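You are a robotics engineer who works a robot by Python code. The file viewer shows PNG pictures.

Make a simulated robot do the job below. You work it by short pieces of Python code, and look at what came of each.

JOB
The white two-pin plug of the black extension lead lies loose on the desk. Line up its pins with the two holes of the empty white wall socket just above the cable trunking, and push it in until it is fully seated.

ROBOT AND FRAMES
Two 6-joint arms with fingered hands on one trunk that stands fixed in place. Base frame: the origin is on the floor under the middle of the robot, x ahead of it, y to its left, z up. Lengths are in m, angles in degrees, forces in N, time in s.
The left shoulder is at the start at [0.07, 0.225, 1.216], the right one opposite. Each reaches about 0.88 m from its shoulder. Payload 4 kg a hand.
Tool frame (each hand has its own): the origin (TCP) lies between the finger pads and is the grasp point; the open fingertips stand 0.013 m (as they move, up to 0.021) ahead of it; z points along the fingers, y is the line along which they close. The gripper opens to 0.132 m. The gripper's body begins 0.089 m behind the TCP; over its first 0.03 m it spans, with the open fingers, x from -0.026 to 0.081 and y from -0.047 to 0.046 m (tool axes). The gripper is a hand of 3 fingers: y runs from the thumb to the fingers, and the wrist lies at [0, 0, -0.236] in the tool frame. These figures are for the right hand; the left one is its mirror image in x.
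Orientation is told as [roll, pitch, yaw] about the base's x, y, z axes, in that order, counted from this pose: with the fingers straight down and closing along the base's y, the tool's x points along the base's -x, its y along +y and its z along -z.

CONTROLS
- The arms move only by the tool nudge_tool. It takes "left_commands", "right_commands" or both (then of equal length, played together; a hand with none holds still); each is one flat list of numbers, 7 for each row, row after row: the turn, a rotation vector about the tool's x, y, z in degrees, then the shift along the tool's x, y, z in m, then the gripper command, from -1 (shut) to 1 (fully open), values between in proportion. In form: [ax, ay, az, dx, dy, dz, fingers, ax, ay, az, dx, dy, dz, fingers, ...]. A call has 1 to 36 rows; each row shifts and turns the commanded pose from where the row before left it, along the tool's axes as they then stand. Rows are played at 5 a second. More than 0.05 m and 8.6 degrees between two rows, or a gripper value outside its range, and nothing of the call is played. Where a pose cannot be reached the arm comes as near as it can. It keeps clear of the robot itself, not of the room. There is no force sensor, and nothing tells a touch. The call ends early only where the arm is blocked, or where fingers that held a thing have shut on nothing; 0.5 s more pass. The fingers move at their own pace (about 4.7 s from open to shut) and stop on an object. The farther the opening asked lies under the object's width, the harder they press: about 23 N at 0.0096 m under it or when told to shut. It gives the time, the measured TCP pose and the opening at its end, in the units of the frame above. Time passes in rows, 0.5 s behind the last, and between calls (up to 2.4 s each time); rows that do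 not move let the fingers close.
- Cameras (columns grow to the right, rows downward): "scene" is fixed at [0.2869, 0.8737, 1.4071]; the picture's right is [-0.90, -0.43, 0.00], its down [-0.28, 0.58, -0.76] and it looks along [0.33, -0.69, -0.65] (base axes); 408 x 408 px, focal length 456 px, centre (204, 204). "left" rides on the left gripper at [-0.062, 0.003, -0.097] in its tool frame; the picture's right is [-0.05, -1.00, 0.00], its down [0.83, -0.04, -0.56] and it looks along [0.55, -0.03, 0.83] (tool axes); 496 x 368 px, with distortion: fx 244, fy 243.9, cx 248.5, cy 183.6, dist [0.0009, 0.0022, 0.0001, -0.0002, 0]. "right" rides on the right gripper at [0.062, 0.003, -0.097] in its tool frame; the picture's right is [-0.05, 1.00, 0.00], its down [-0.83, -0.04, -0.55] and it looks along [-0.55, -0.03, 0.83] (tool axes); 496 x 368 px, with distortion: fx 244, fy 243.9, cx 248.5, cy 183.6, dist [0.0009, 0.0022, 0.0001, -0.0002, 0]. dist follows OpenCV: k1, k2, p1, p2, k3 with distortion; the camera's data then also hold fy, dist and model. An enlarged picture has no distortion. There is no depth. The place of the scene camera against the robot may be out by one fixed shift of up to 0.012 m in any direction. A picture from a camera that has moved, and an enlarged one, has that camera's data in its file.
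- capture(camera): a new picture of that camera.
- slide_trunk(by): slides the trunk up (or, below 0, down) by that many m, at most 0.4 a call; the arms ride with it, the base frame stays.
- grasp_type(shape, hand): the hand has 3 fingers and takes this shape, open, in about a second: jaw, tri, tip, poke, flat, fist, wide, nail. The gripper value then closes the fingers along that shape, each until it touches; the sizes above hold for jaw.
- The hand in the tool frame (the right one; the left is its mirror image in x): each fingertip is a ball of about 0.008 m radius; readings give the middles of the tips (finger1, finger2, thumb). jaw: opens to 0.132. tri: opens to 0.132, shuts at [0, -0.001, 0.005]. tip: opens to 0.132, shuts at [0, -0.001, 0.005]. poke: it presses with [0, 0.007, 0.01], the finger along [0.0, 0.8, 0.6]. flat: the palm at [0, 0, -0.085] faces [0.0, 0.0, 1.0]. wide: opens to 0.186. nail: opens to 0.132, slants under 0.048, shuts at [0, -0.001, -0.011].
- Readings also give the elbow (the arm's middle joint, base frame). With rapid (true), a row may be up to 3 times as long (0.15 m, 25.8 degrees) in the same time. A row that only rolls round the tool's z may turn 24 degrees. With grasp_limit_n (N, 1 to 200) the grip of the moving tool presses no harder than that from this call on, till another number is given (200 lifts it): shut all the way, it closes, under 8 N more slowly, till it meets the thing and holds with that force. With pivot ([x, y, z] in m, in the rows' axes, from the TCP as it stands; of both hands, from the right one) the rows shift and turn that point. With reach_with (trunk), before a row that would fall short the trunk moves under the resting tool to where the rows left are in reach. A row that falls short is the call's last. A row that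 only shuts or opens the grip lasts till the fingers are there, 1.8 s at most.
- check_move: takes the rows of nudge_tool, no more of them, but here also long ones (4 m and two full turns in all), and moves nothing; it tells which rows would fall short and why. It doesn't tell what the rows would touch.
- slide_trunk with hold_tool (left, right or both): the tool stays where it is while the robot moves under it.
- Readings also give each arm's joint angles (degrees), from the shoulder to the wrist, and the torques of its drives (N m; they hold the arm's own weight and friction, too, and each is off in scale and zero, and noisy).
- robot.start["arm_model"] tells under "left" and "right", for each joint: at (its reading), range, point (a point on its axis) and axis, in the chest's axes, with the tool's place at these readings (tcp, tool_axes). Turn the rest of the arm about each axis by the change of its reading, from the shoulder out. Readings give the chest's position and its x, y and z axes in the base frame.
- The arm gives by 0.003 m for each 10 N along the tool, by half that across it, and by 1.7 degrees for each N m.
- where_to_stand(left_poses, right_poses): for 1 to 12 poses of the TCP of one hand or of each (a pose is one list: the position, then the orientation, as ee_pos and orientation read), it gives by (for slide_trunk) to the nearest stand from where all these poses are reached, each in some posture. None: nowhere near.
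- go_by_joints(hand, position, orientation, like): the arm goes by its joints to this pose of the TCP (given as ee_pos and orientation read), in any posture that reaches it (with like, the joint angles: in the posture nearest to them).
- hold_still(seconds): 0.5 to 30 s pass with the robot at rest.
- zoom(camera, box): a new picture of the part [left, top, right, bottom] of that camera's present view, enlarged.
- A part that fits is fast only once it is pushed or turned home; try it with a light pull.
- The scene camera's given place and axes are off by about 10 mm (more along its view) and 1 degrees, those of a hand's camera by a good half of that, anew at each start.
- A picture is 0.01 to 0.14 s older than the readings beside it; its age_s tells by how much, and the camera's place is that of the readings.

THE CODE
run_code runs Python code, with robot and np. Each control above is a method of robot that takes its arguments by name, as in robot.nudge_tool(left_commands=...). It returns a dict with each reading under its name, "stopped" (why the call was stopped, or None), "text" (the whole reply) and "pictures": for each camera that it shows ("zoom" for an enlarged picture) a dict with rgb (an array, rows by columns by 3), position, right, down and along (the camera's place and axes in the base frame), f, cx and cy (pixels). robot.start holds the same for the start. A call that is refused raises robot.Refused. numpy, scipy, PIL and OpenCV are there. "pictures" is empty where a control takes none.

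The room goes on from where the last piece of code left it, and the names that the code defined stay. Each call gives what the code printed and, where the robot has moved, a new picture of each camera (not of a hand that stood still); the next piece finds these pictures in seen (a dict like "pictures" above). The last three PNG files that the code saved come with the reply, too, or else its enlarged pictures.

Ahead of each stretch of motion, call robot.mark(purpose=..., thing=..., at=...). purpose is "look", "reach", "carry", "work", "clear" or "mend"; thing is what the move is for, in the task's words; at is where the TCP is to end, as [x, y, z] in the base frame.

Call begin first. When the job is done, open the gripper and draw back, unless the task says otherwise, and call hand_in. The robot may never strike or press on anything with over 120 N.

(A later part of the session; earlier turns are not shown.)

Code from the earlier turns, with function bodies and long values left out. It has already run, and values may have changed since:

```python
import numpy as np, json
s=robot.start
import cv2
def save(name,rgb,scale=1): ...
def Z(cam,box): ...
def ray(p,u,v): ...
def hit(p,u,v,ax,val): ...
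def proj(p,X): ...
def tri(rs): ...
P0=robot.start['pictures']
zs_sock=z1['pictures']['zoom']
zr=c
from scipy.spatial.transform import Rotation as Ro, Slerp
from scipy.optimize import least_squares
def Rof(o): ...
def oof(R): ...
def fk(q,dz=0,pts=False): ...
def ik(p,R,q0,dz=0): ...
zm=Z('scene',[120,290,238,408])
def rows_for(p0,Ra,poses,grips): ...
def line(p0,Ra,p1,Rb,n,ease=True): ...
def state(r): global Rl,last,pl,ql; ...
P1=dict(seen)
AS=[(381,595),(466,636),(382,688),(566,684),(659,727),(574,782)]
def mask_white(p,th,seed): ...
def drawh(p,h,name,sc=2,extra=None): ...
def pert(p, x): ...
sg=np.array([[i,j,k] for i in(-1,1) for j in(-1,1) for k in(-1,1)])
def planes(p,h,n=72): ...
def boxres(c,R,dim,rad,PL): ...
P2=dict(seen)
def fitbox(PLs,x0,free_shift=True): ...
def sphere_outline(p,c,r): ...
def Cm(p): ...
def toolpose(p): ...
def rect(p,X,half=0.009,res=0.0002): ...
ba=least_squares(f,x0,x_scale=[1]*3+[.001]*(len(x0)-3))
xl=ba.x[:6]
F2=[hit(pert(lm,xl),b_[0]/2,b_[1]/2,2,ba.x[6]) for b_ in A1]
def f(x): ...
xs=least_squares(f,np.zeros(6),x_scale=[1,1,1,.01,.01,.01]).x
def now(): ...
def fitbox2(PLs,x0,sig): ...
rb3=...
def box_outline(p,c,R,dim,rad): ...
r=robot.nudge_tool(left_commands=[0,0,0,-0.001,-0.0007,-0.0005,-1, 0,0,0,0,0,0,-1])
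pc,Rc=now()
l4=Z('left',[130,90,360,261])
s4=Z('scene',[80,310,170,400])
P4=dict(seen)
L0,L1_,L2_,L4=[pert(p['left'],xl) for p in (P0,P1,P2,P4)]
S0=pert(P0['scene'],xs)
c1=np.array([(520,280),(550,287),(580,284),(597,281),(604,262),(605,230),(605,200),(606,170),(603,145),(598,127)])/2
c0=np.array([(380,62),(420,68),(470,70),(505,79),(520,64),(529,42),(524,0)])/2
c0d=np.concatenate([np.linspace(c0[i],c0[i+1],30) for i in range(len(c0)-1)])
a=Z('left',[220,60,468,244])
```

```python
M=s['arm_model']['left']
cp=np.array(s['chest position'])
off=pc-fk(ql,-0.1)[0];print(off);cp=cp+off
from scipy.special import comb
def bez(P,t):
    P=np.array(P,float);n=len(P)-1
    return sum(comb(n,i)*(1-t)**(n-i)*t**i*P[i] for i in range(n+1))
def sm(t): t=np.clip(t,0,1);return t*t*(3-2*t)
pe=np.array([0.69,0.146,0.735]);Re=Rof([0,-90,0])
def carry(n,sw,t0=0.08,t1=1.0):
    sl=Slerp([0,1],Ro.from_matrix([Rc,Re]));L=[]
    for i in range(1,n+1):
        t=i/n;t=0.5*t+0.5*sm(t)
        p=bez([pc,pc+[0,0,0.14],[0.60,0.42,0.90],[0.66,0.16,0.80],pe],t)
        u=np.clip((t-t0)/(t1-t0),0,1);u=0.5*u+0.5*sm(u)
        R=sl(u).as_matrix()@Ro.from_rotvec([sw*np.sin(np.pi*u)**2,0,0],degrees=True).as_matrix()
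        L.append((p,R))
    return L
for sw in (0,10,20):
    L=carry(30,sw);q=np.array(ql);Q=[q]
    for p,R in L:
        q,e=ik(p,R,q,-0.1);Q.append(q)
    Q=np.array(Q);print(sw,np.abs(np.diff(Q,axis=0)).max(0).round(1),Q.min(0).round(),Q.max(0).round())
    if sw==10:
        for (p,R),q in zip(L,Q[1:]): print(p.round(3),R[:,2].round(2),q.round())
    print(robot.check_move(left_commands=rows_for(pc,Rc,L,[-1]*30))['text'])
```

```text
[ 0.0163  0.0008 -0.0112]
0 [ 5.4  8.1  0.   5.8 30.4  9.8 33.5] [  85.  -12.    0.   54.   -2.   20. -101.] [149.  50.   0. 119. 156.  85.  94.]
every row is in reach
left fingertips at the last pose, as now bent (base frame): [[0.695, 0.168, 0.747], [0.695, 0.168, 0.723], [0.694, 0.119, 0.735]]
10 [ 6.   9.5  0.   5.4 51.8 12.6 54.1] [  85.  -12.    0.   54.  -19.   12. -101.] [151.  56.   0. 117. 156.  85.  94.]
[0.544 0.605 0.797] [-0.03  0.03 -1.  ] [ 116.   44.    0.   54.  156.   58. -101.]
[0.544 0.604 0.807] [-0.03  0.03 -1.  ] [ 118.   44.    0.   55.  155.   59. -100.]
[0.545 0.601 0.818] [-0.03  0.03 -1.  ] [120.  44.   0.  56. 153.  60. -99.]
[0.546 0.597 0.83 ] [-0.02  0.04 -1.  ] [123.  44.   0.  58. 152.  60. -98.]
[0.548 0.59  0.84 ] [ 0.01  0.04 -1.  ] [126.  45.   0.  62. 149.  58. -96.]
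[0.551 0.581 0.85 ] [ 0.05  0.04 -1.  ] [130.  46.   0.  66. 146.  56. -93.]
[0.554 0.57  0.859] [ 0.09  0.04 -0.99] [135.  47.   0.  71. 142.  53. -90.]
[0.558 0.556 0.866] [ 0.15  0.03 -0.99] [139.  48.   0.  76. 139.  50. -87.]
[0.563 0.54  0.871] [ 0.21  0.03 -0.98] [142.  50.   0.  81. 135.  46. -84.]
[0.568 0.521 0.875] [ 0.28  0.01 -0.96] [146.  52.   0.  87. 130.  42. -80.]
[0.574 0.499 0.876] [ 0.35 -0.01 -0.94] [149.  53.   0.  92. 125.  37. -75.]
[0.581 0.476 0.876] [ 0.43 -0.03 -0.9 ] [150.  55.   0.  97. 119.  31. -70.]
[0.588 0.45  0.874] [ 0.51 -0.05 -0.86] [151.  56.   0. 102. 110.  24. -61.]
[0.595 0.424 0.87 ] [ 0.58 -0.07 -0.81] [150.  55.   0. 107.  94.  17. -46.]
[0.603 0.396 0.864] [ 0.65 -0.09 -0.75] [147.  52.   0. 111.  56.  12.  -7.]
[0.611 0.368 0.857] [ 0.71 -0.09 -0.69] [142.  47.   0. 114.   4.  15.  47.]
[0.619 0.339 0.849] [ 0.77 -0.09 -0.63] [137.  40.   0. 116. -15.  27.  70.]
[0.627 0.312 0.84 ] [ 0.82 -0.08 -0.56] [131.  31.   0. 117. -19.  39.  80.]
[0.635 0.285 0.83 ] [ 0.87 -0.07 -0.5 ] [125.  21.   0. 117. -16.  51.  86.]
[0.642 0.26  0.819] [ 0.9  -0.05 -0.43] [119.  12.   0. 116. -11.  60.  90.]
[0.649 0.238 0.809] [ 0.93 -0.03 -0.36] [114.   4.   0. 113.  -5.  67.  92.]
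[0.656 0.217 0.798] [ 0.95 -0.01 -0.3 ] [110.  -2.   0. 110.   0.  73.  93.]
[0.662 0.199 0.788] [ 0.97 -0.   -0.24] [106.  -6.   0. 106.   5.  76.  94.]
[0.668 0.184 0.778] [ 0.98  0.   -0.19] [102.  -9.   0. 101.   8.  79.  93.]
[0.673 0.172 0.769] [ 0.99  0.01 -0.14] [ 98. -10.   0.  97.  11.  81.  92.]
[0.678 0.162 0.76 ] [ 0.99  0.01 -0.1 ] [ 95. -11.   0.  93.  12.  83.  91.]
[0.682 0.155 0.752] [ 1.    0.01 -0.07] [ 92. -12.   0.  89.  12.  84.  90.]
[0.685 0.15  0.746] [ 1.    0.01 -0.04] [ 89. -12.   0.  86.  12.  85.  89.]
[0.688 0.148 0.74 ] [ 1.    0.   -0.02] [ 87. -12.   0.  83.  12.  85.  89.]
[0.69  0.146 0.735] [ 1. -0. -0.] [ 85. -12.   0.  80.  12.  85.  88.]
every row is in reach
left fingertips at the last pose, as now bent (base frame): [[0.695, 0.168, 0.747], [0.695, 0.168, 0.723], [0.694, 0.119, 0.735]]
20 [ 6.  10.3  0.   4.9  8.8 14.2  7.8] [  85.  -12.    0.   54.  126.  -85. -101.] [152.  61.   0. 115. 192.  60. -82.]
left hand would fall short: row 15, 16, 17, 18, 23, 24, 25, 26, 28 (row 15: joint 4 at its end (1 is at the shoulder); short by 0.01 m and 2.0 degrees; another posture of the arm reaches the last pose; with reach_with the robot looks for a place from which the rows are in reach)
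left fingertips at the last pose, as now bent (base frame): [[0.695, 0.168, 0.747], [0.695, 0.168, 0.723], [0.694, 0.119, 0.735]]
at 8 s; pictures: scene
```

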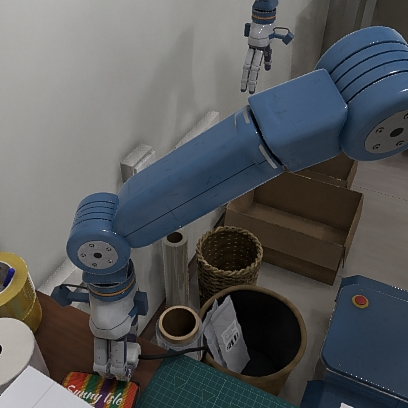

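```python
pe=np.array([0.695,0.148,0.727])
for sw,t0 in ((-10,.08),(-15,.08),(-22,.08),(-15,0.15)):
    L=carry(34,sw,t0);q=np.array(ql);Q=[q];E=[]
    for p,R in L:
        q,e=ik(p,R,q,-0.1);Q.append(q);E.append(np.r_[fk(q,-0.1,True)[2][3],fk(q,-0.1,True)[2][5]])
    Q=np.array(Q);print(sw,np.abs(np.diff(Q,axis=0)).max(0).round(1),Q.min(0).round(),Q.max(0).round())
    if (sw,t0)==(-15,.08):
        for (p,R),q,e in list(zip(L,Q[1:],E))[1::2]: print(p.round(3),R[:,2].round(2),q.round(),e.round(2))
    rw=np.array(rows_for(pc,Rc,L,[-1]*34)).reshape(-1,7);print(np.linalg.norm(rw[:,:3],axis=1).max(),np.linalg.norm(rw[:,3:6],axis=1).max())
    print(robot.check_move(left_commands=rw.ravel().tolist())['text'])
```

```text
-10 [ 4.3  6.4  0.   5.4 18.2  6.6 23.5] [  84.  -11.    0.   54.   11.   26. -101.] [147.  48.   0. 118. 156.  84.  93.]
4.670645639213795 0.026916602972371986
every row is in reach
left fingertips at the last pose, as now bent (base frame): [[0.7, 0.17, 0.739], [0.7, 0.17, 0.715], [0.699, 0.121, 0.727]]
-15 [ 4.2  6.5  0.   5.5 15.4  5.9 21.2] [  84.  -12.    0.   54.   11.   29. -101.] [146.  48.   0. 118. 156.  84.  93.]
[0.544 0.604 0.805] [-0.03  0.03 -1.  ] [ 117.   44.    0.   55.  155.   59. -100.] [0.31 0.45 1.19 0.55 0.6  1.04]
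[0.546 0.599 0.824] [-0.03  0.03 -1.  ] [121.  44.   0.  56. 153.  60. -99.] [0.3  0.45 1.2  0.55 0.59 1.06]
[0.549 0.588 0.843] [ 0.02  0.04 -1.  ] [128.  45.   0.  63. 148.  57. -95.] [0.28 0.46 1.22 0.54 0.58 1.08]
[0.554 0.569 0.859] [ 0.09  0.06 -0.99] [135.  47.   0.  72. 140.  52. -88.] [0.26 0.46 1.24 0.53 0.55 1.09]
[0.562 0.543 0.87 ] [ 0.18  0.1  -0.98] [141.  48.   0.  82. 130.  46. -78.] [0.25 0.46 1.26 0.52 0.52 1.1 ]
[0.572 0.509 0.876] [ 0.28  0.17 -0.94] [146.  46.   0.  93. 115.  39. -61.] [0.24 0.46 1.27 0.5  0.47 1.1 ]
[0.583 0.467 0.875] [ 0.39  0.24 -0.89] [146.  41.   0. 103.  93.  31. -33.] [0.25 0.44 1.29 0.49 0.41 1.08]
[0.596 0.42  0.869] [ 0.51  0.31 -0.8 ] [142.  31.   0. 111.  64.  29.   7.] [0.28 0.39 1.31 0.48 0.35 1.06]
[0.61  0.371 0.857] [ 0.63  0.33 -0.7 ] [137.  18.   0. 116.  38.  34.  46.] [0.32 0.33 1.31 0.46 0.29 1.02]
[0.625 0.322 0.842] [ 0.74  0.31 -0.59] [130.   6.   0. 118.  24.  44.  72.] [0.35 0.26 1.29 0.45 0.25 0.98]
[0.639 0.275 0.824] [ 0.85  0.24 -0.48] [122.  -2.   0. 116.  18.  56.  86.] [0.38 0.21 1.25 0.44 0.22 0.94]
[0.652 0.234 0.804] [ 0.92  0.16 -0.36] [113.  -7.   0. 111.  16.  66.  92.] [0.39 0.19 1.2  0.43 0.2  0.89]
[0.664 0.201 0.785] [ 0.96  0.09 -0.25] [105. -10.   0. 104.  15.  75.  93.] [0.4  0.17 1.16 0.44 0.18 0.84]
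[0.675 0.176 0.767] [ 0.99  0.05 -0.15] [ 98. -11.   0.  97.  14.  80.  92.] [0.4  0.16 1.12 0.44 0.17 0.8 ]
[0.683 0.16  0.751] [ 1.    0.02 -0.08] [ 92. -12.   0.  89.  13.  83.  90.] [0.4  0.16 1.09 0.45 0.16 0.77]
[0.69  0.151 0.737] [ 1.    0.01 -0.03] [ 87. -11.   0.  83.  12.  84.  89.] [0.4  0.16 1.06 0.45 0.15 0.74]
[0.695 0.148 0.727] [ 1. -0. -0.] [ 84. -11.   0.  78.  11.  84.  88.] [0.4  0.17 1.04 0.46 0.15 0.73]
4.880668048952001 0.02691660297237199
every row is in reach
left fingertips at the last pose, as now bent (base frame): [[0.7, 0.17, 0.739], [0.7, 0.17, 0.715], [0.699, 0.121, 0.727]]
-22 [ 4.1  7.1  0.   5.6 12.2  5.7 18.8] [  84.  -12.    0.   54.   11.   32. -101.] [145.  47.   0. 116. 156.  84.  93.]
5.376704846046584 0.026916602972371986
every row is in reach
left fingertips at the last pose, as now bent (base frame): [[0.7, 0.17, 0.739], [0.7, 0.17, 0.715], [0.699, 0.121, 0.727]]
-15 [ 4.3  6.7  0.   5.8 17.8  6.4 24.1] [  84.  -12.    0.   54.   11.   26. -101.] [144.  44.   0. 116. 156.  84.  93.]
5.215048371961538 0.026916602972371997
every row is in reach
left fingertips at the last pose, as now bent (base frame): [[0.7, 0.17, 0.739], [0.7, 0.171, 0.715], [0.699, 0.121, 0.727]]
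at 8 s; pictures: scene
```

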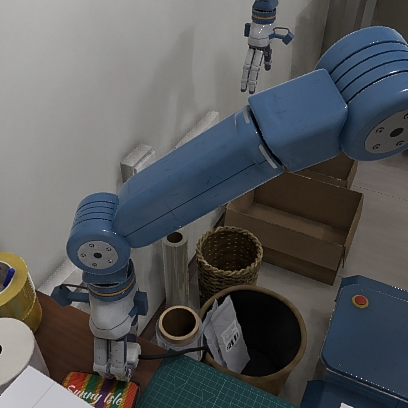

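```python
LC=carry(34,-15,0.08);RW=np.array(rows_for(pc,Rc,LC,[-1]*34)).reshape(-1,7)
robot.mark(purpose='carry',thing='white two-pin plug',at=pe.tolist())
r=robot.nudge_tool(left_commands=RW[:24].ravel().tolist());state(r)
pc,Rc=now();print(pc,LC[23][0],Ro.from_matrix(Rc.T@LC[23][1]).as_rotvec(degrees=True))
l5=Z('left',[130,90,360,261]);save('a.png',l5['rgb'],2)
def zs(X,h=34):
    uv=proj(S0,X);return Z('scene',[int(uv[0]-h),int(uv[1]-h),int(uv[0]-h)+2*h,int(uv[1]-h)+2*h])
s5=zs(pc+Rc@[0,0,0.01]);save('b.png',255*(s5['rgb']/255.)**0.7,2);st5=(pc,Rc)
```

```text
{'stopped': None, 'clock': 13.2, 'left_ee_pos': [0.6531, 0.2339, 0.8042], 'left_orientation': [1.9, -69.5, 8.3], 'left_gripper_width': 0.0288, 'left_fingertips': [[-0.0126, 0.0223, 0.0051], [0.0115, 0.0216, 0.0055], [-0.0001, -0.0228, 0.0039]], 'left_joint angles': [112.7, -7.3, 0.0, 110.8, 16.1, 68.0, 91.9], 'left_joint torques': [17.62, -0.42, 1.28, -0.96, -0.3, 1.39, -0.36], 'chest position': [0.0226, -0.0009, 1.1153]}
[0.6543 0.2362 0.8055] [0.6522 0.2344 0.8043] [ 0.2692  0.1605 -0.118 ]
at 13 s; pictures: scene, left, a.png, b.png
```

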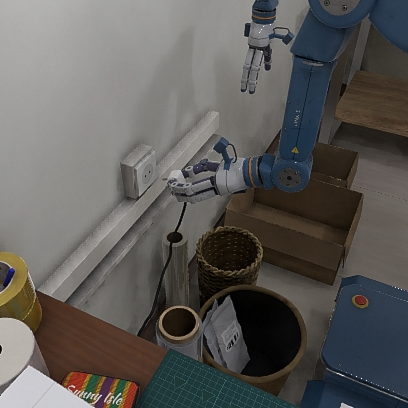

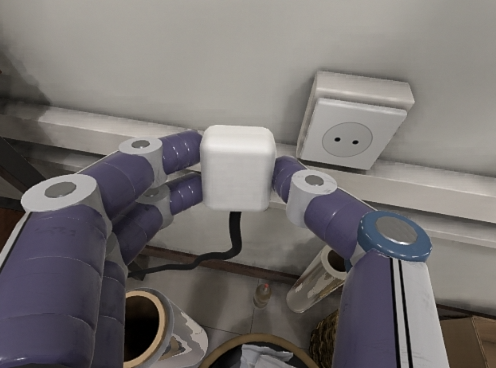

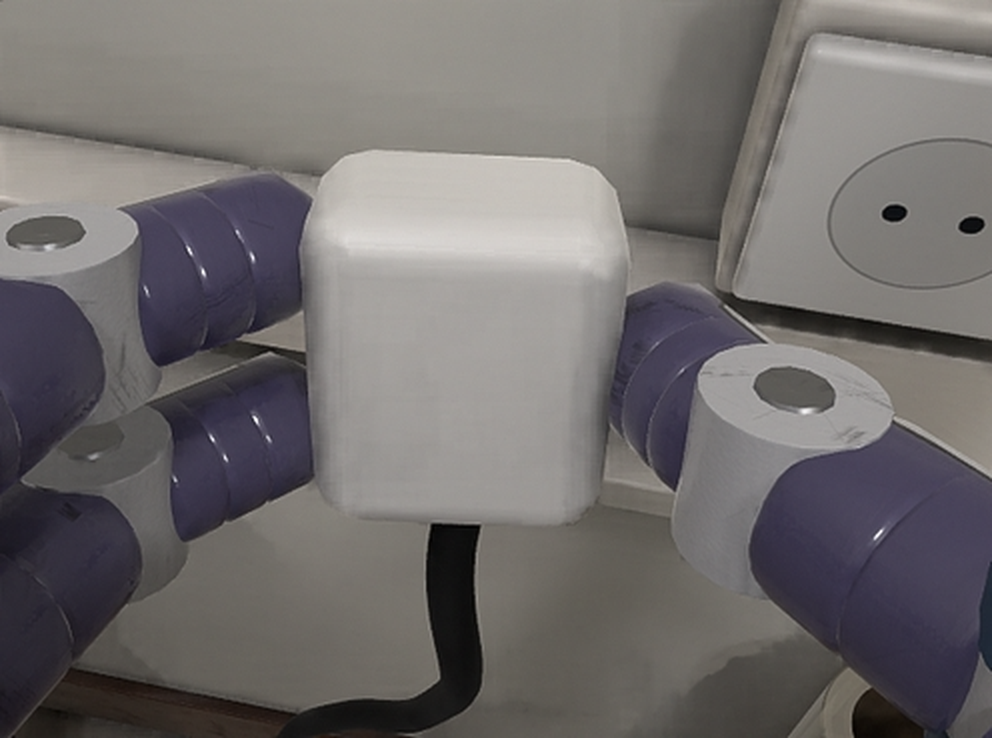

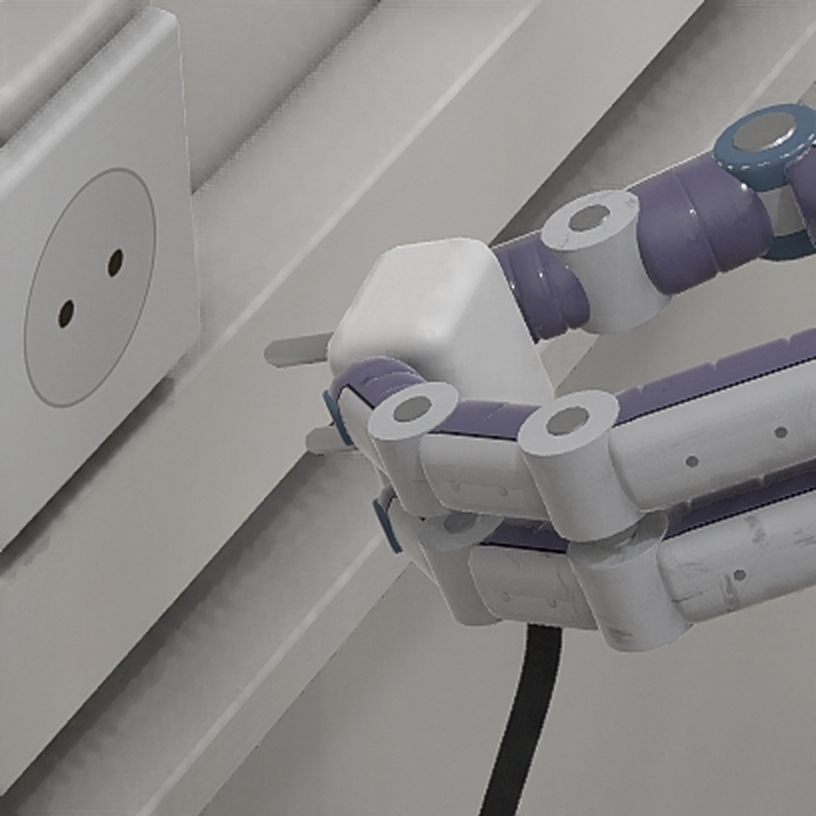

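```python
P5=dict(seen)
k5=Z('left',[300,104,394,174]);k5w=Z('left',[260,55,440,188])
sh=Z('scene',[114,140,182,208])
def blob(p,uv,rad=14):
    g=p['rgb'].astype(float).mean(2);u,v=int(uv[0]),int(uv[1])
    w=g[v-rad:v+rad+1,u-rad:u+rad+1];bg=np.median(np.r_[w[0],w[-1],w[:,0],w[:,-1]]);lo=np.percentile(w,2)
    m=np.clip((bg-w)/(bg-lo)*2-0.5,0,1);yy,xx=np.mgrid[v-rad:v+rad+1,u-rad:u+rad+1]
    return np.array([(m*xx).sum(),(m*yy).sum()])/m.sum()+0.5,m.sum()
def conv(pa,uv,pb):
    o,d=ray(pa,*uv);return proj(pb,o+d)
HO=[]  # (kind, picture, [uv of +y hole, uv of -y hole])
hk=[blob(k5,conv(l5,np.array(uv)/2,k5),25) for uv in [(894,213),(971,225)]];print(hk)
hsx=[blob(sh,conv(zs_sock,uv,sh),11) for uv in [(232,235.5),(253,213.5)]];print(hsx)
HO.append(('l',k5,[h[0] for h in hk]));HO.append(('s',sh,[h[0] for h in hsx]))
for i in range(2): print(tri([ray(pert(k5,xl),*hk[i][0]),ray(pert(sh,xs),*hsx[i][0])]))
for X in (0.785,0.79,0.795,0.8):
    a_=[hit(pert(k5,xl),*h[0],0,X) for h in hk];print(X,a_,np.linalg.norm(a_[0]-a_[1]))
save('a.png',k5w['rgb'],2)
im=cv2.resize(np.ascontiguousarray((255*(s5['rgb']/255.)**0.7).astype(np.uint8)),None,fx=2,fy=2,interpolation=cv2.INTER_CUBIC)
S=pert(s5,xs);cb=np.array([0,0,0.005])
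for t in last['left_fingertips']: cv2.polylines(im,[np.round(sphere_outline(S,pc+Rc@np.array(t),0.008)*2).astype(np.int32)],True,(0,255,0),1)
cv2.polylines(im,[np.round(box_outline(S,pc+Rc@cb,Rc,rb3.x[6:9],rb3.x[9])*2).astype(np.int32)],True,(255,0,0),1)
for sx in(-1,1): cv2.polylines(im,[np.round(sphere_outline(S,pc+Rc@(cb+[sx*.0095,0,.0122+.017]),0.002)*2).astype(np.int32)],True,(0,0,255),1)
save('b.png',im)
a=Z('scene',[110,170,290,350]);save('c.png',255*(a['rgb']/255.)**0.7,2)
```

```text
[(array([197.783 , 186.6356]), np.float64(507.0247524752475)), (array([292.1141, 201.4846]), np.float64(516.5890410958904))]
[(array([189.1649, 216.9747]), np.float64(72.49045346062053)), (array([213.7227, 191.5021]), np.float64(69.28289473684211))]
(array([0.7914, 0.1557, 0.7194]), [np.float64(0.002150458151863916), np.float64(0.002150458151863901)])
(array([0.7913, 0.1368, 0.7194]), [np.float64(0.002150780420261741), np.float64(0.0021507804202615358)])
0.785 [array([0.785 , 0.158 , 0.7224]), array([0.785 , 0.1396, 0.7223])] 0.01835484502771069
0.79 [array([0.79  , 0.1564, 0.718 ]), array([0.79  , 0.1376, 0.7179])] 0.01881176565326135
0.795 [array([0.795 , 0.1549, 0.7136]), array([0.795 , 0.1356, 0.7136])] 0.01926868627881192
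0.8 [array([0.8   , 0.1533, 0.7092]), array([0.8   , 0.1336, 0.7092])] 0.019725606904362578
at 13 s; pictures: a.png, b.png, c.png
```

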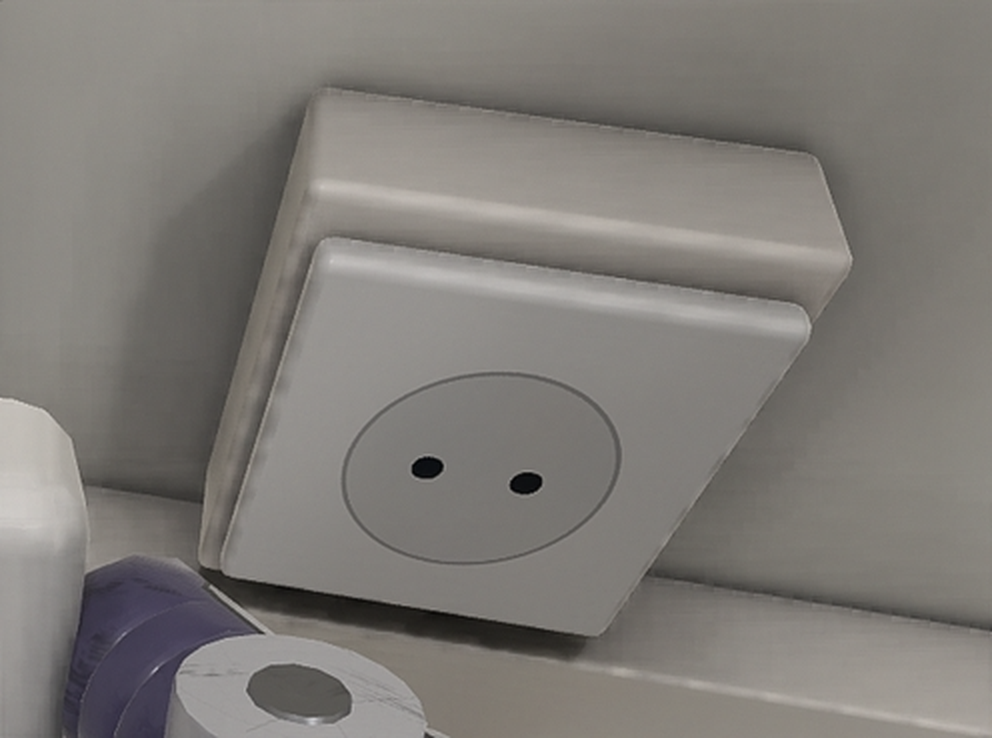

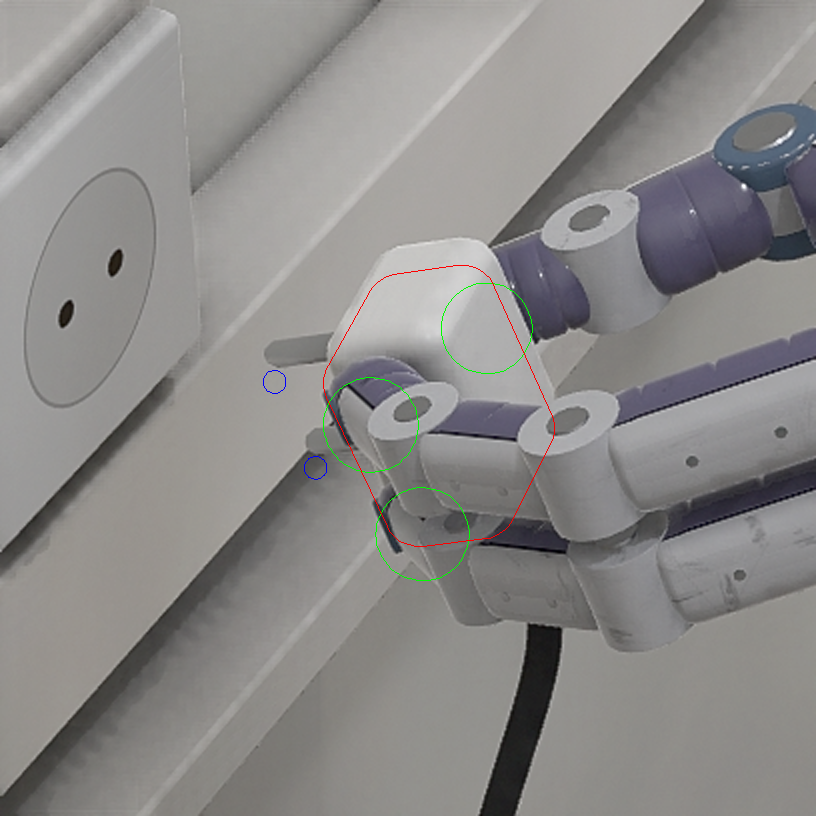

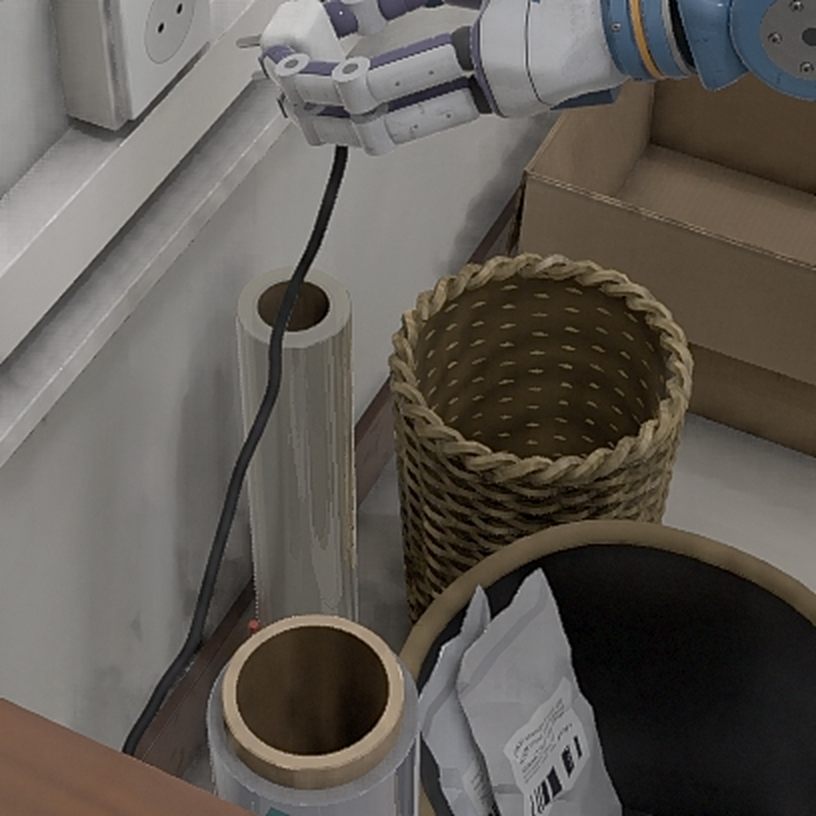

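```python
Ri=np.array([[0,0,1],[1,0,0],[0,1,0.]]);print(oof(Ri))
pcmd,Rcmd=LC[23]
pn=np.array([0.686,0.145,0.7155])
L=line(pcmd,Rcmd,pn,Ri,16);rw=rows_for(pcmd,Rcmd,L,[-1]*16)
t=robot.check_move(left_commands=rw+[0,0,0,0,0,0.1,-1])['text'];print(t)
if t.startswith('every'):
    robot.mark(purpose='carry',thing='white two-pin plug',at=pn.tolist())
    r=robot.nudge_tool(left_commands=rw);state(r);pcmd,Rcmd=pn,Ri
    pc,Rc=now();print(pc,Ro.from_matrix(Rc@Ri.T).as_rotvec(degrees=True))
    l6=Z('left',[130,90,360,261]);k6w=Z('left',[120,30,370,215]);save('a.png',k6w['rgb'],2)
    s6=zs(pc+Rc@[0,0,0.025]);save('b.png',255*(s6['rgb']/255.)**0.7,2);st6=(pc,Rc)
```

```text
[ 90.   0. -90.]
every row is in reach
left fingertips at the last pose, as now bent (base frame): [[0.791, 0.131, 0.738], [0.791, 0.155, 0.738], [0.79, 0.143, 0.693]]
{'stopped': None, 'clock': 16.9, 'left_ee_pos': [0.6856, 0.1429, 0.7168], 'left_orientation': [90.0, 0.3, -89.9], 'left_gripper_width': 0.0288, 'left_fingertips': [[-0.0126, 0.0223, 0.0051], [0.0115, 0.0216, 0.0055], [-0.0001, -0.0228, 0.0039]], 'left_joint angles': [81.3, -11.1, 0.0, 76.0, 11.0, 86.1, -3.1], 'left_joint torques': [16.66, -0.35, 0.13, -1.09, -0.37, 1.07, -0.52], 'chest position': [0.0225, -0.001, 1.1153]}
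[0.6865 0.1445 0.716 ] [ 0.3981 -0.0317  0.0803]
at 17 s; pictures: scene, left, a.png, b.png
```

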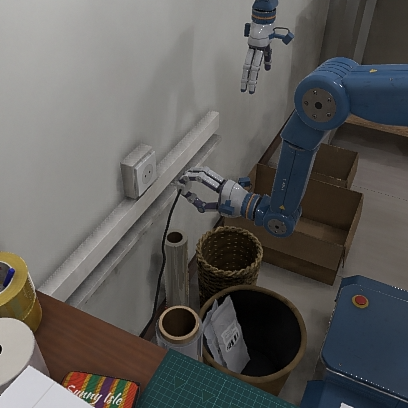

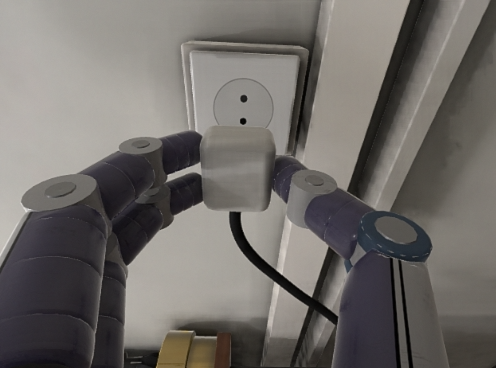

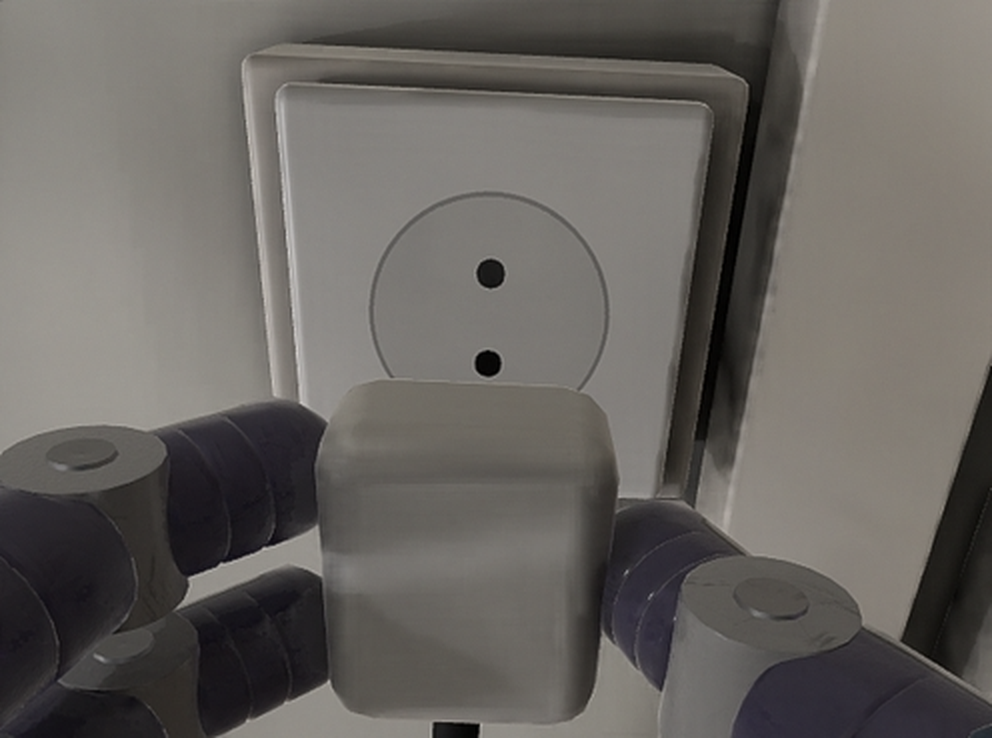

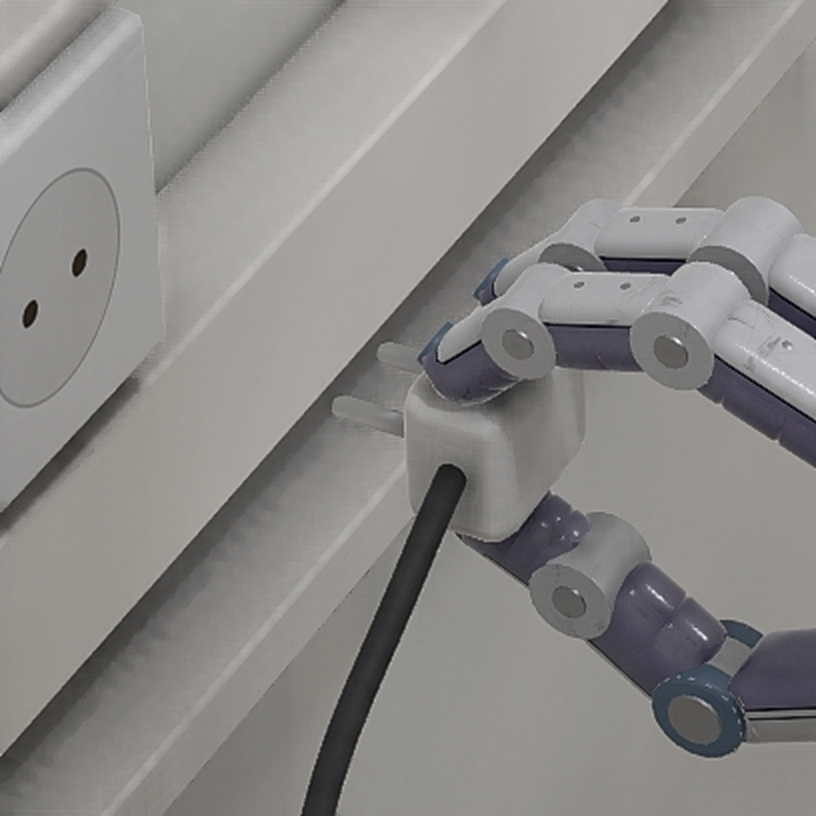

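```python
k6=Z('left',[200,74,288,139])
hk6=[blob(k6,conv(k6w,np.array(uv)/2,k6),24) for uv in [(488,363),(490,273)]];print(hk6)
HO.append(('l',k6,[h[0] for h in hk6]))
for i in range(2): print(tri([ray(pert(k5,xl),*hk[i][0]),ray(pert(k6,xl),*hk6[i][0])]))
def crop(p,box,sc,gain=True):
    w=p['rgb'][box[1]:box[3],box[0]:box[2]].astype(np.float32)
    lo,hi=np.percentile(w,[1,99.5]);w=np.clip((w-lo)/(hi-lo),0,1)*255
    return np.clip(cv2.resize(w,None,fx=sc,fy=sc,interpolation=cv2.INTER_CUBIC),0,255).astype(np.uint8)
save('a.png',crop(s6,[150,150,310,290],6))
save('b.png',crop(s5,[120,105,280,245],6))
save('c.png',crop(l6,[130,55,345,280],4))
```

```text
[(array([242.5802, 267.3577]), np.float64(1120.9054054054054)), (array([246.5238, 139.7831]), np.float64(1322.037216828479))]
(array([0.7937, 0.1554, 0.7145]), [np.float64(0.00020355332653426358), np.float64(0.0002035533265342496)])
(array([0.7938, 0.1362, 0.7145]), [np.float64(0.000161133742166844), np.float64(0.0001611337421667606)])
at 17 s; pictures: a.png, b.png, c.png
```

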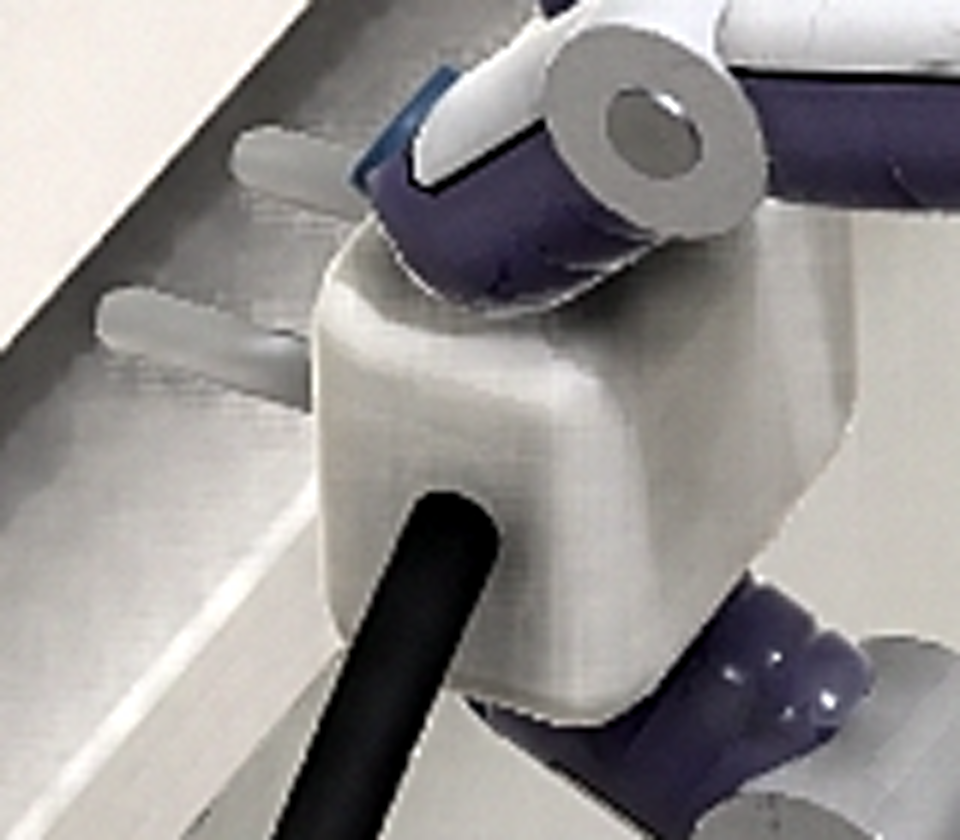

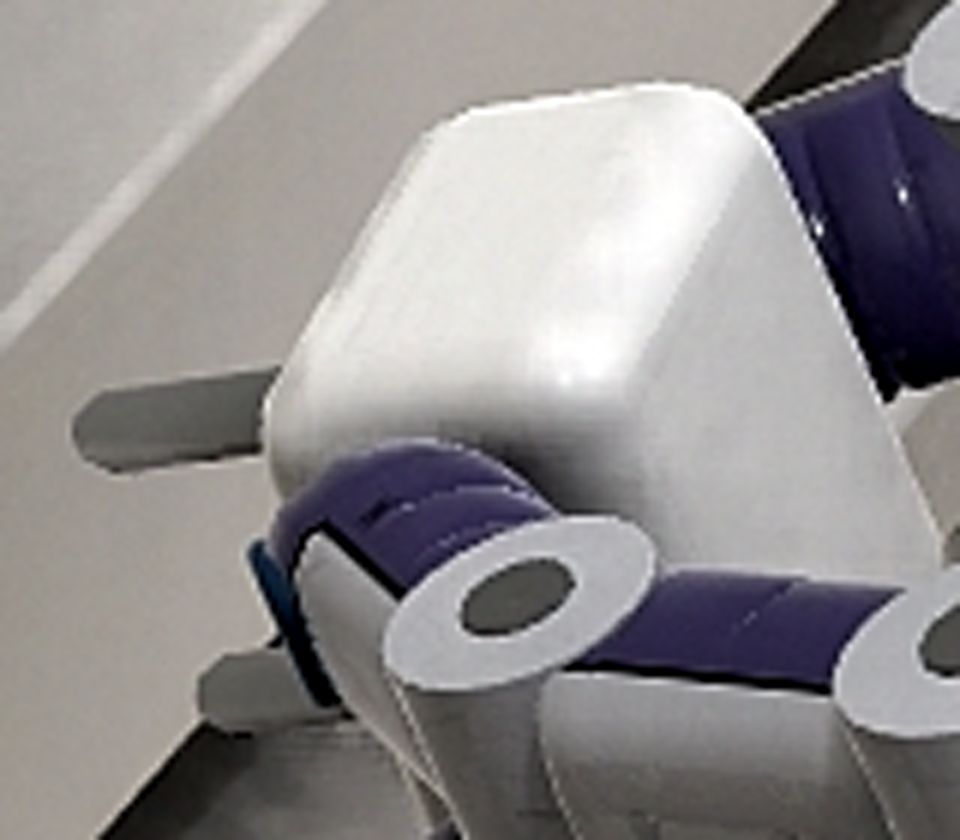

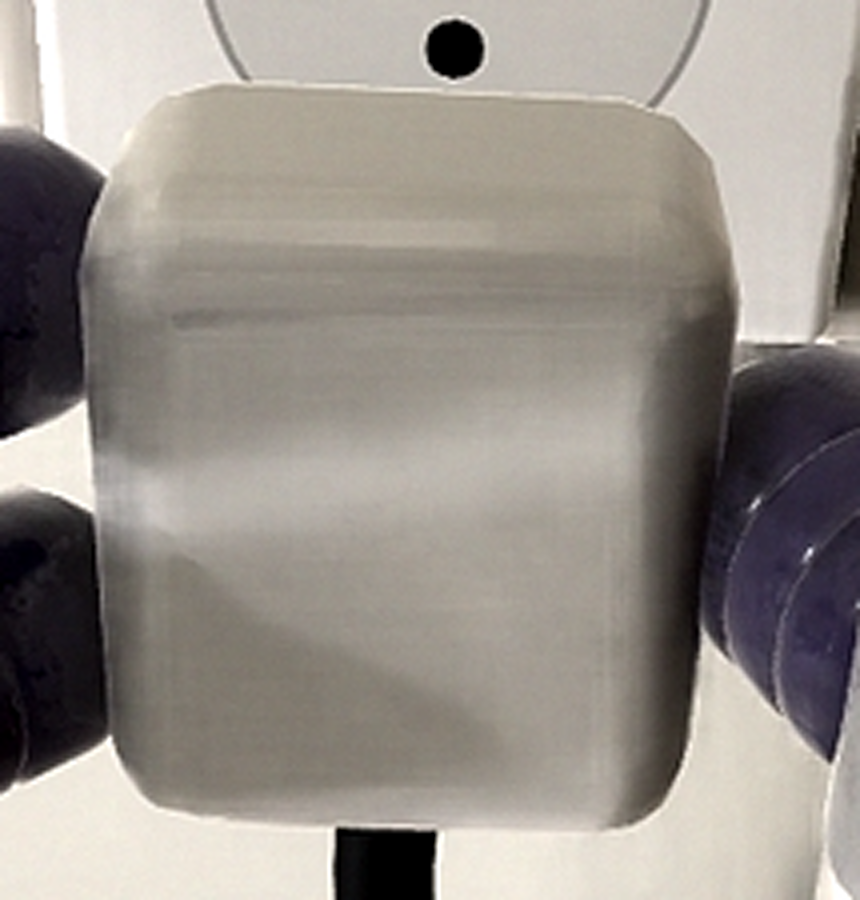

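```python
def cr(pts,o,sc): return np.array(pts,float)/sc+o
O6=cr([(315,320),(320,480),(326,600),(340,645),(325,275),(355,232),(480,702),(560,722),(600,724),(640,697),(750,568),(845,445),(858,390),(856,300),(854,220)],[150,150],6)
O5=cr([(263,420),(275,380),(350,260),(425,140),(470,106),(560,94),(650,83),(710,90),(760,125),(820,255),(885,400),(940,540),(280,495)],[120,105],6)
OL=cr([(220,85),(170,98),(125,140),(90,225),(81,280),(90,420),(100,580),(112,740),(128,780),(160,806),(205,816),(335,823),(450,828),(570,831),(630,824),(668,800),(686,755),(700,640),(725,420),(738,320),(735,270),(713,160),(675,117),(618,100),(420,92)],[130,55],4)
PIN=[(s6,st6,1,cr([(97,312),(135,322),(305,371)],[150,150],6)),(s6,st6,-1,cr([(231,153),(268,162),(350,185)],[150,150],6)),
     (s5,st5,-1,cr([(72,434),(115,430),(260,411)],[120,105],6)),(s5,st5,1,cr([(197,697),(240,692)],[120,105],6))]
edges=[(i,j) for i in range(8) for j in range(i) if np.abs(sg[i]-sg[j]).sum()==2];EI=np.array(edges)
def silres(p,pts,c,R,dim,rad):
    V=c+(sg*(np.array(dim)/2-rad))@R.T-p['position'];out=[]
    for uv in pts:
        _,d=ray(p,*uv);W=V-np.outer(V@d,d);a=W[EI[:,0]];b=W[EI[:,1]]-a
        t=np.clip(-(a*b).sum(1)/(b*b).sum(1),0,1);out.append(np.linalg.norm(a+b*t[:,None],axis=1).min()-rad)
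    return np.array(out)
SIL=[('l',l6,st6,OL),('s',s6,st6,O6),('s',s5,st5,O5)]
Jl=np.linalg.cholesky(np.linalg.inv(np.linalg.inv(ba.jac.T@ba.jac)[:6,:6]*4)).T
def unpack(x): return dict(xl=x[:6],xs=x[6:12],c=x[12:15],r=x[15:18],dim=x[18:21],rad=x[21],L=x[22],H=x[23:26],sp=x[26],yaw=x[27],po=x[28:30])
def pinpt(u,sx,l): return u['c']+Ro.from_rotvec(u['r'],degrees=True).apply([sx*u['sp']/2+u['po'][0],u['po'][1],u['dim'][2]/2+l])
def fj(x):
    u=unpack(x);o=[];Rp=Ro.from_rotvec(u['r'],degrees=True).as_matrix()
    cam=lambda k,p: pert(p,u['xl'] if k=='l' else u['xs'])
    for k,p,(pt,Rt),pts in SIL: o.append(silres(cam(k,p),pts,pt+Rt@u['c'],Rt@Rp,u['dim'],u['rad'])/(0.00015 if k=='l' else 0.0003))
    for p,(pt,Rt),sx,pts in PIN:
        S=cam('s',p);a=proj(S,pt+Rt@pinpt(u,sx,u['L']));b=proj(S,pt+Rt@pinpt(u,sx,0));d=(b-a)/np.linalg.norm(b-a);n=np.array([-d[1],d[0]])
        o.append((a-pts[0])/0.7);o.append((pts[1:]-a)@n/0.5)
    for k,p,uvs in HO:
        for sx,uv in zip((1,-1),uvs):
            X=u['H']+sx*u['sp']/2*np.array([-np.sin(np.radians(u['yaw'])),np.cos(np.radians(u['yaw'])),0])
            o.append((proj(cam(k,p),X)-uv)/(1.0 if k=='l' else 0.3))
    o+=[(proj(cam('s',zm),X)*2-a_)/20 for X,a_ in zip(F2,AS)]
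    o+=[Jl@(u['xl']-xl),u['xs'][:3]/1,u['xs'][3:]/0.012,(u['dim']-rb3.x[6:9])/0.0005,[(u['sp']-0.019)/0.0002,u['yaw']/0.5],u['po']/0.0005]
    return np.concatenate(o)
x0=np.r_[xl,xs,0,0,0.005,0,0,0,rb3.x[6:10],0.019,0.7937,0.1458,0.7145,0.019,0,0,0]
xsc=np.array(([1]*3+[.001]*3)*2+[.001]*3+[1]*3+[.001]*9+[1]+[.001]*2)
J=least_squares(fj,x0,x_scale=xsc);U=unpack(J.x);sd=unpack(np.sqrt(np.diag(np.linalg.inv(J.jac.T@J.jac))))
for k in U: print(k,np.round(U[k],5),np.round(sd[k],5))
print(J.fun.round(1))
tipm=(pinpt(U,1,U['L'])+pinpt(U,-1,U['L']))/2
print('tips',pc+Rc@tipm,'to go',U['H']-(pc+Rc@tipm),'plug rot err (base)',Ro.from_matrix(Rc@Ro.from_rotvec(U['r'],degrees=True).as_matrix()@Ri.T).as_rotvec(degrees=True))
```

```text
xl [ 0.0354  0.0139  0.4159  0.005   0.0025 -0.0009] [0.0805 0.0692 0.0558 0.0004 0.0007 0.0008]
xs [-0.8484 -0.1437 -0.7508 -0.0046  0.0168  0.0076] [0.1301 0.0887 0.1665 0.0018 0.0022 0.0033]
c [ 0.001  -0.0001  0.0057] [0.0003 0.0003 0.0009]
r [ 0.7121  0.4401 -0.0086] [0.3662 0.3443 0.2114]
dim [0.0398 0.0339 0.0235] [0.0003 0.0002 0.0002]
rad 0.00571 0.00023
L 0.01992 0.00023
H [0.7926 0.1464 0.7145] [0.0011 0.0002 0.0003]
sp 0.01901 0.0001
yaw -0.03282 0.36019
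po [-0.0001  0.    ] [0.0002 0.0003]
[-0.7 -1.   0.6  0.2 -0.6 -0.4  0.   0.   0.7  0.2 -0.6  0.1  0.2 -0.5 -0.4  1.1 -0.1 -0.  -0.4 -0.  -0.7  0.5  0.3  0.7  0.2 -0.6 -0.  -0.   0.8
 -0.3  0.5 -0.1 -0.9 -0.2 -0.6  0.6  0.1 -0.3 -0.3 -0.3 -0.3  0.2 -0.5 -0.7  0.7  0.5  0.2 -0.5  0.2  0.3  0.3 -1.  -0.4 -0.6 -0.6  0.1 -0.7  0.2
 -0.6  0.3 -0.2  0.4  0.4 -0.   0.1  0.3 -0.2  0.3 -0.   0.2  0.1 -0.  -0.   0.1 -0.  -0.2  0.2 -0.2 -0.2  0.2 -0.  -0.4  0.2 -0.4  0.1 -0.4  0.1
 -0.5  0.2 -0.4  0.1 -0.4 -0.2 -0.1  0.3  0.1  0.5  0.8 -0.8 -0.1 -0.8 -0.4  1.4  0.6 -0.6 -0.2 -1.9  0.  -0.1 -0.2  0.1]
tips [0.7238 0.1456 0.7156] to go [ 0.0687  0.0008 -0.0011] plug rot err (base) [0.3889 0.6789 0.5228]
at 17 s; pictures: none, as the robot has not moved
```

```python
Rp=Ro.from_rotvec(U['r']*0.8,degrees=True).as_matrix()
Rt=Ri@Rp.T; pt=U['H']-[0.004,0,0]-Rt@tipm;print(pt)
robot.mark(purpose='carry',thing='white two-pin plug',at=pt.round(4).tolist())
L=line(pc,Rc,pt,Rt,8)
r=robot.nudge_tool(left_commands=rows_for(pc,Rc,L,[-1]*8));state(r)
def report():
    global pc,Rc
    pc,Rc=now();print('tcp',pc,'to go',U['H']-(pc+Rc@tipm),'rot err',Ro.from_matrix(Rc@Ro.from_rotvec(U['r'],degrees=True).as_matrix()@Ri.T).as_rotvec(degrees=True))
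    l=Z('left',[130,90,360,261]);sc=Z('scene',[120,142,188,210])
    Rp=Ro.from_rotvec(U['r'],degrees=True).as_matrix()
    im=cv2.resize(np.ascontiguousarray((255*(l['rgb']/255.)**0.7).astype(np.uint8)),None,fx=2,fy=2,interpolation=cv2.INTER_CUBIC)
    cv2.polylines(im,[np.round(box_outline(pert(l,U['xl']),pc+Rc@U['c'],Rc@Rp,U['dim'],U['rad'])*2-.5).astype(np.int32)],True,(255,0,0),1);save('a.png',im)
    im=crop(sc,[110,130,270,290],6);save('b.png',im);S=pert(sc,U['xs'])
    for sx in (1,-1):
        a=np.array([proj(S,pc+Rc@pinpt(U,sx,l_)) for l_ in (0,U['L'])]);cv2.polylines(im,[np.round((a-[110,130])*6).astype(np.int32)],False,(0,255,0),1)
    cv2.polylines(im,[np.round((box_outline(S,pc+Rc@U['c'],Rc@Rp,U['dim'],U['rad'])-[110,130])*6).astype(np.int32)],True,(255,0,0),1);save('c.png',im)
    return l,sc,(pc,Rc)
l7,s7,st7=report()
```

```text
[0.7512 0.1455 0.7146]
{'stopped': None, 'clock': 18.9, 'left_ee_pos': [0.7499, 0.145, 0.7147], 'left_orientation': [90.6, 0.1, -90.3], 'left_gripper_width': 0.0288, 'left_fingertips': [[-0.0126, 0.0223, 0.0051], [0.0115, 0.0216, 0.0055], [-0.0001, -0.0228, 0.0039]], 'left_joint angles': [76.5, -8.9, 0.0, 58.0, 8.6, 73.5, -4.9], 'left_joint torques': [18.23, -0.31, 0.32, -2.84, -0.47, 1.37, -0.43], 'chest position': [0.0226, -0.0009, 1.1153]}
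tcp [0.7505 0.1455 0.7135] to go [ 0.0048 -0.0001  0.001 ] rot err [0.1994 0.1694 0.2216]
at 19 s; pictures: scene, left, a.png, b.png, c.png
```

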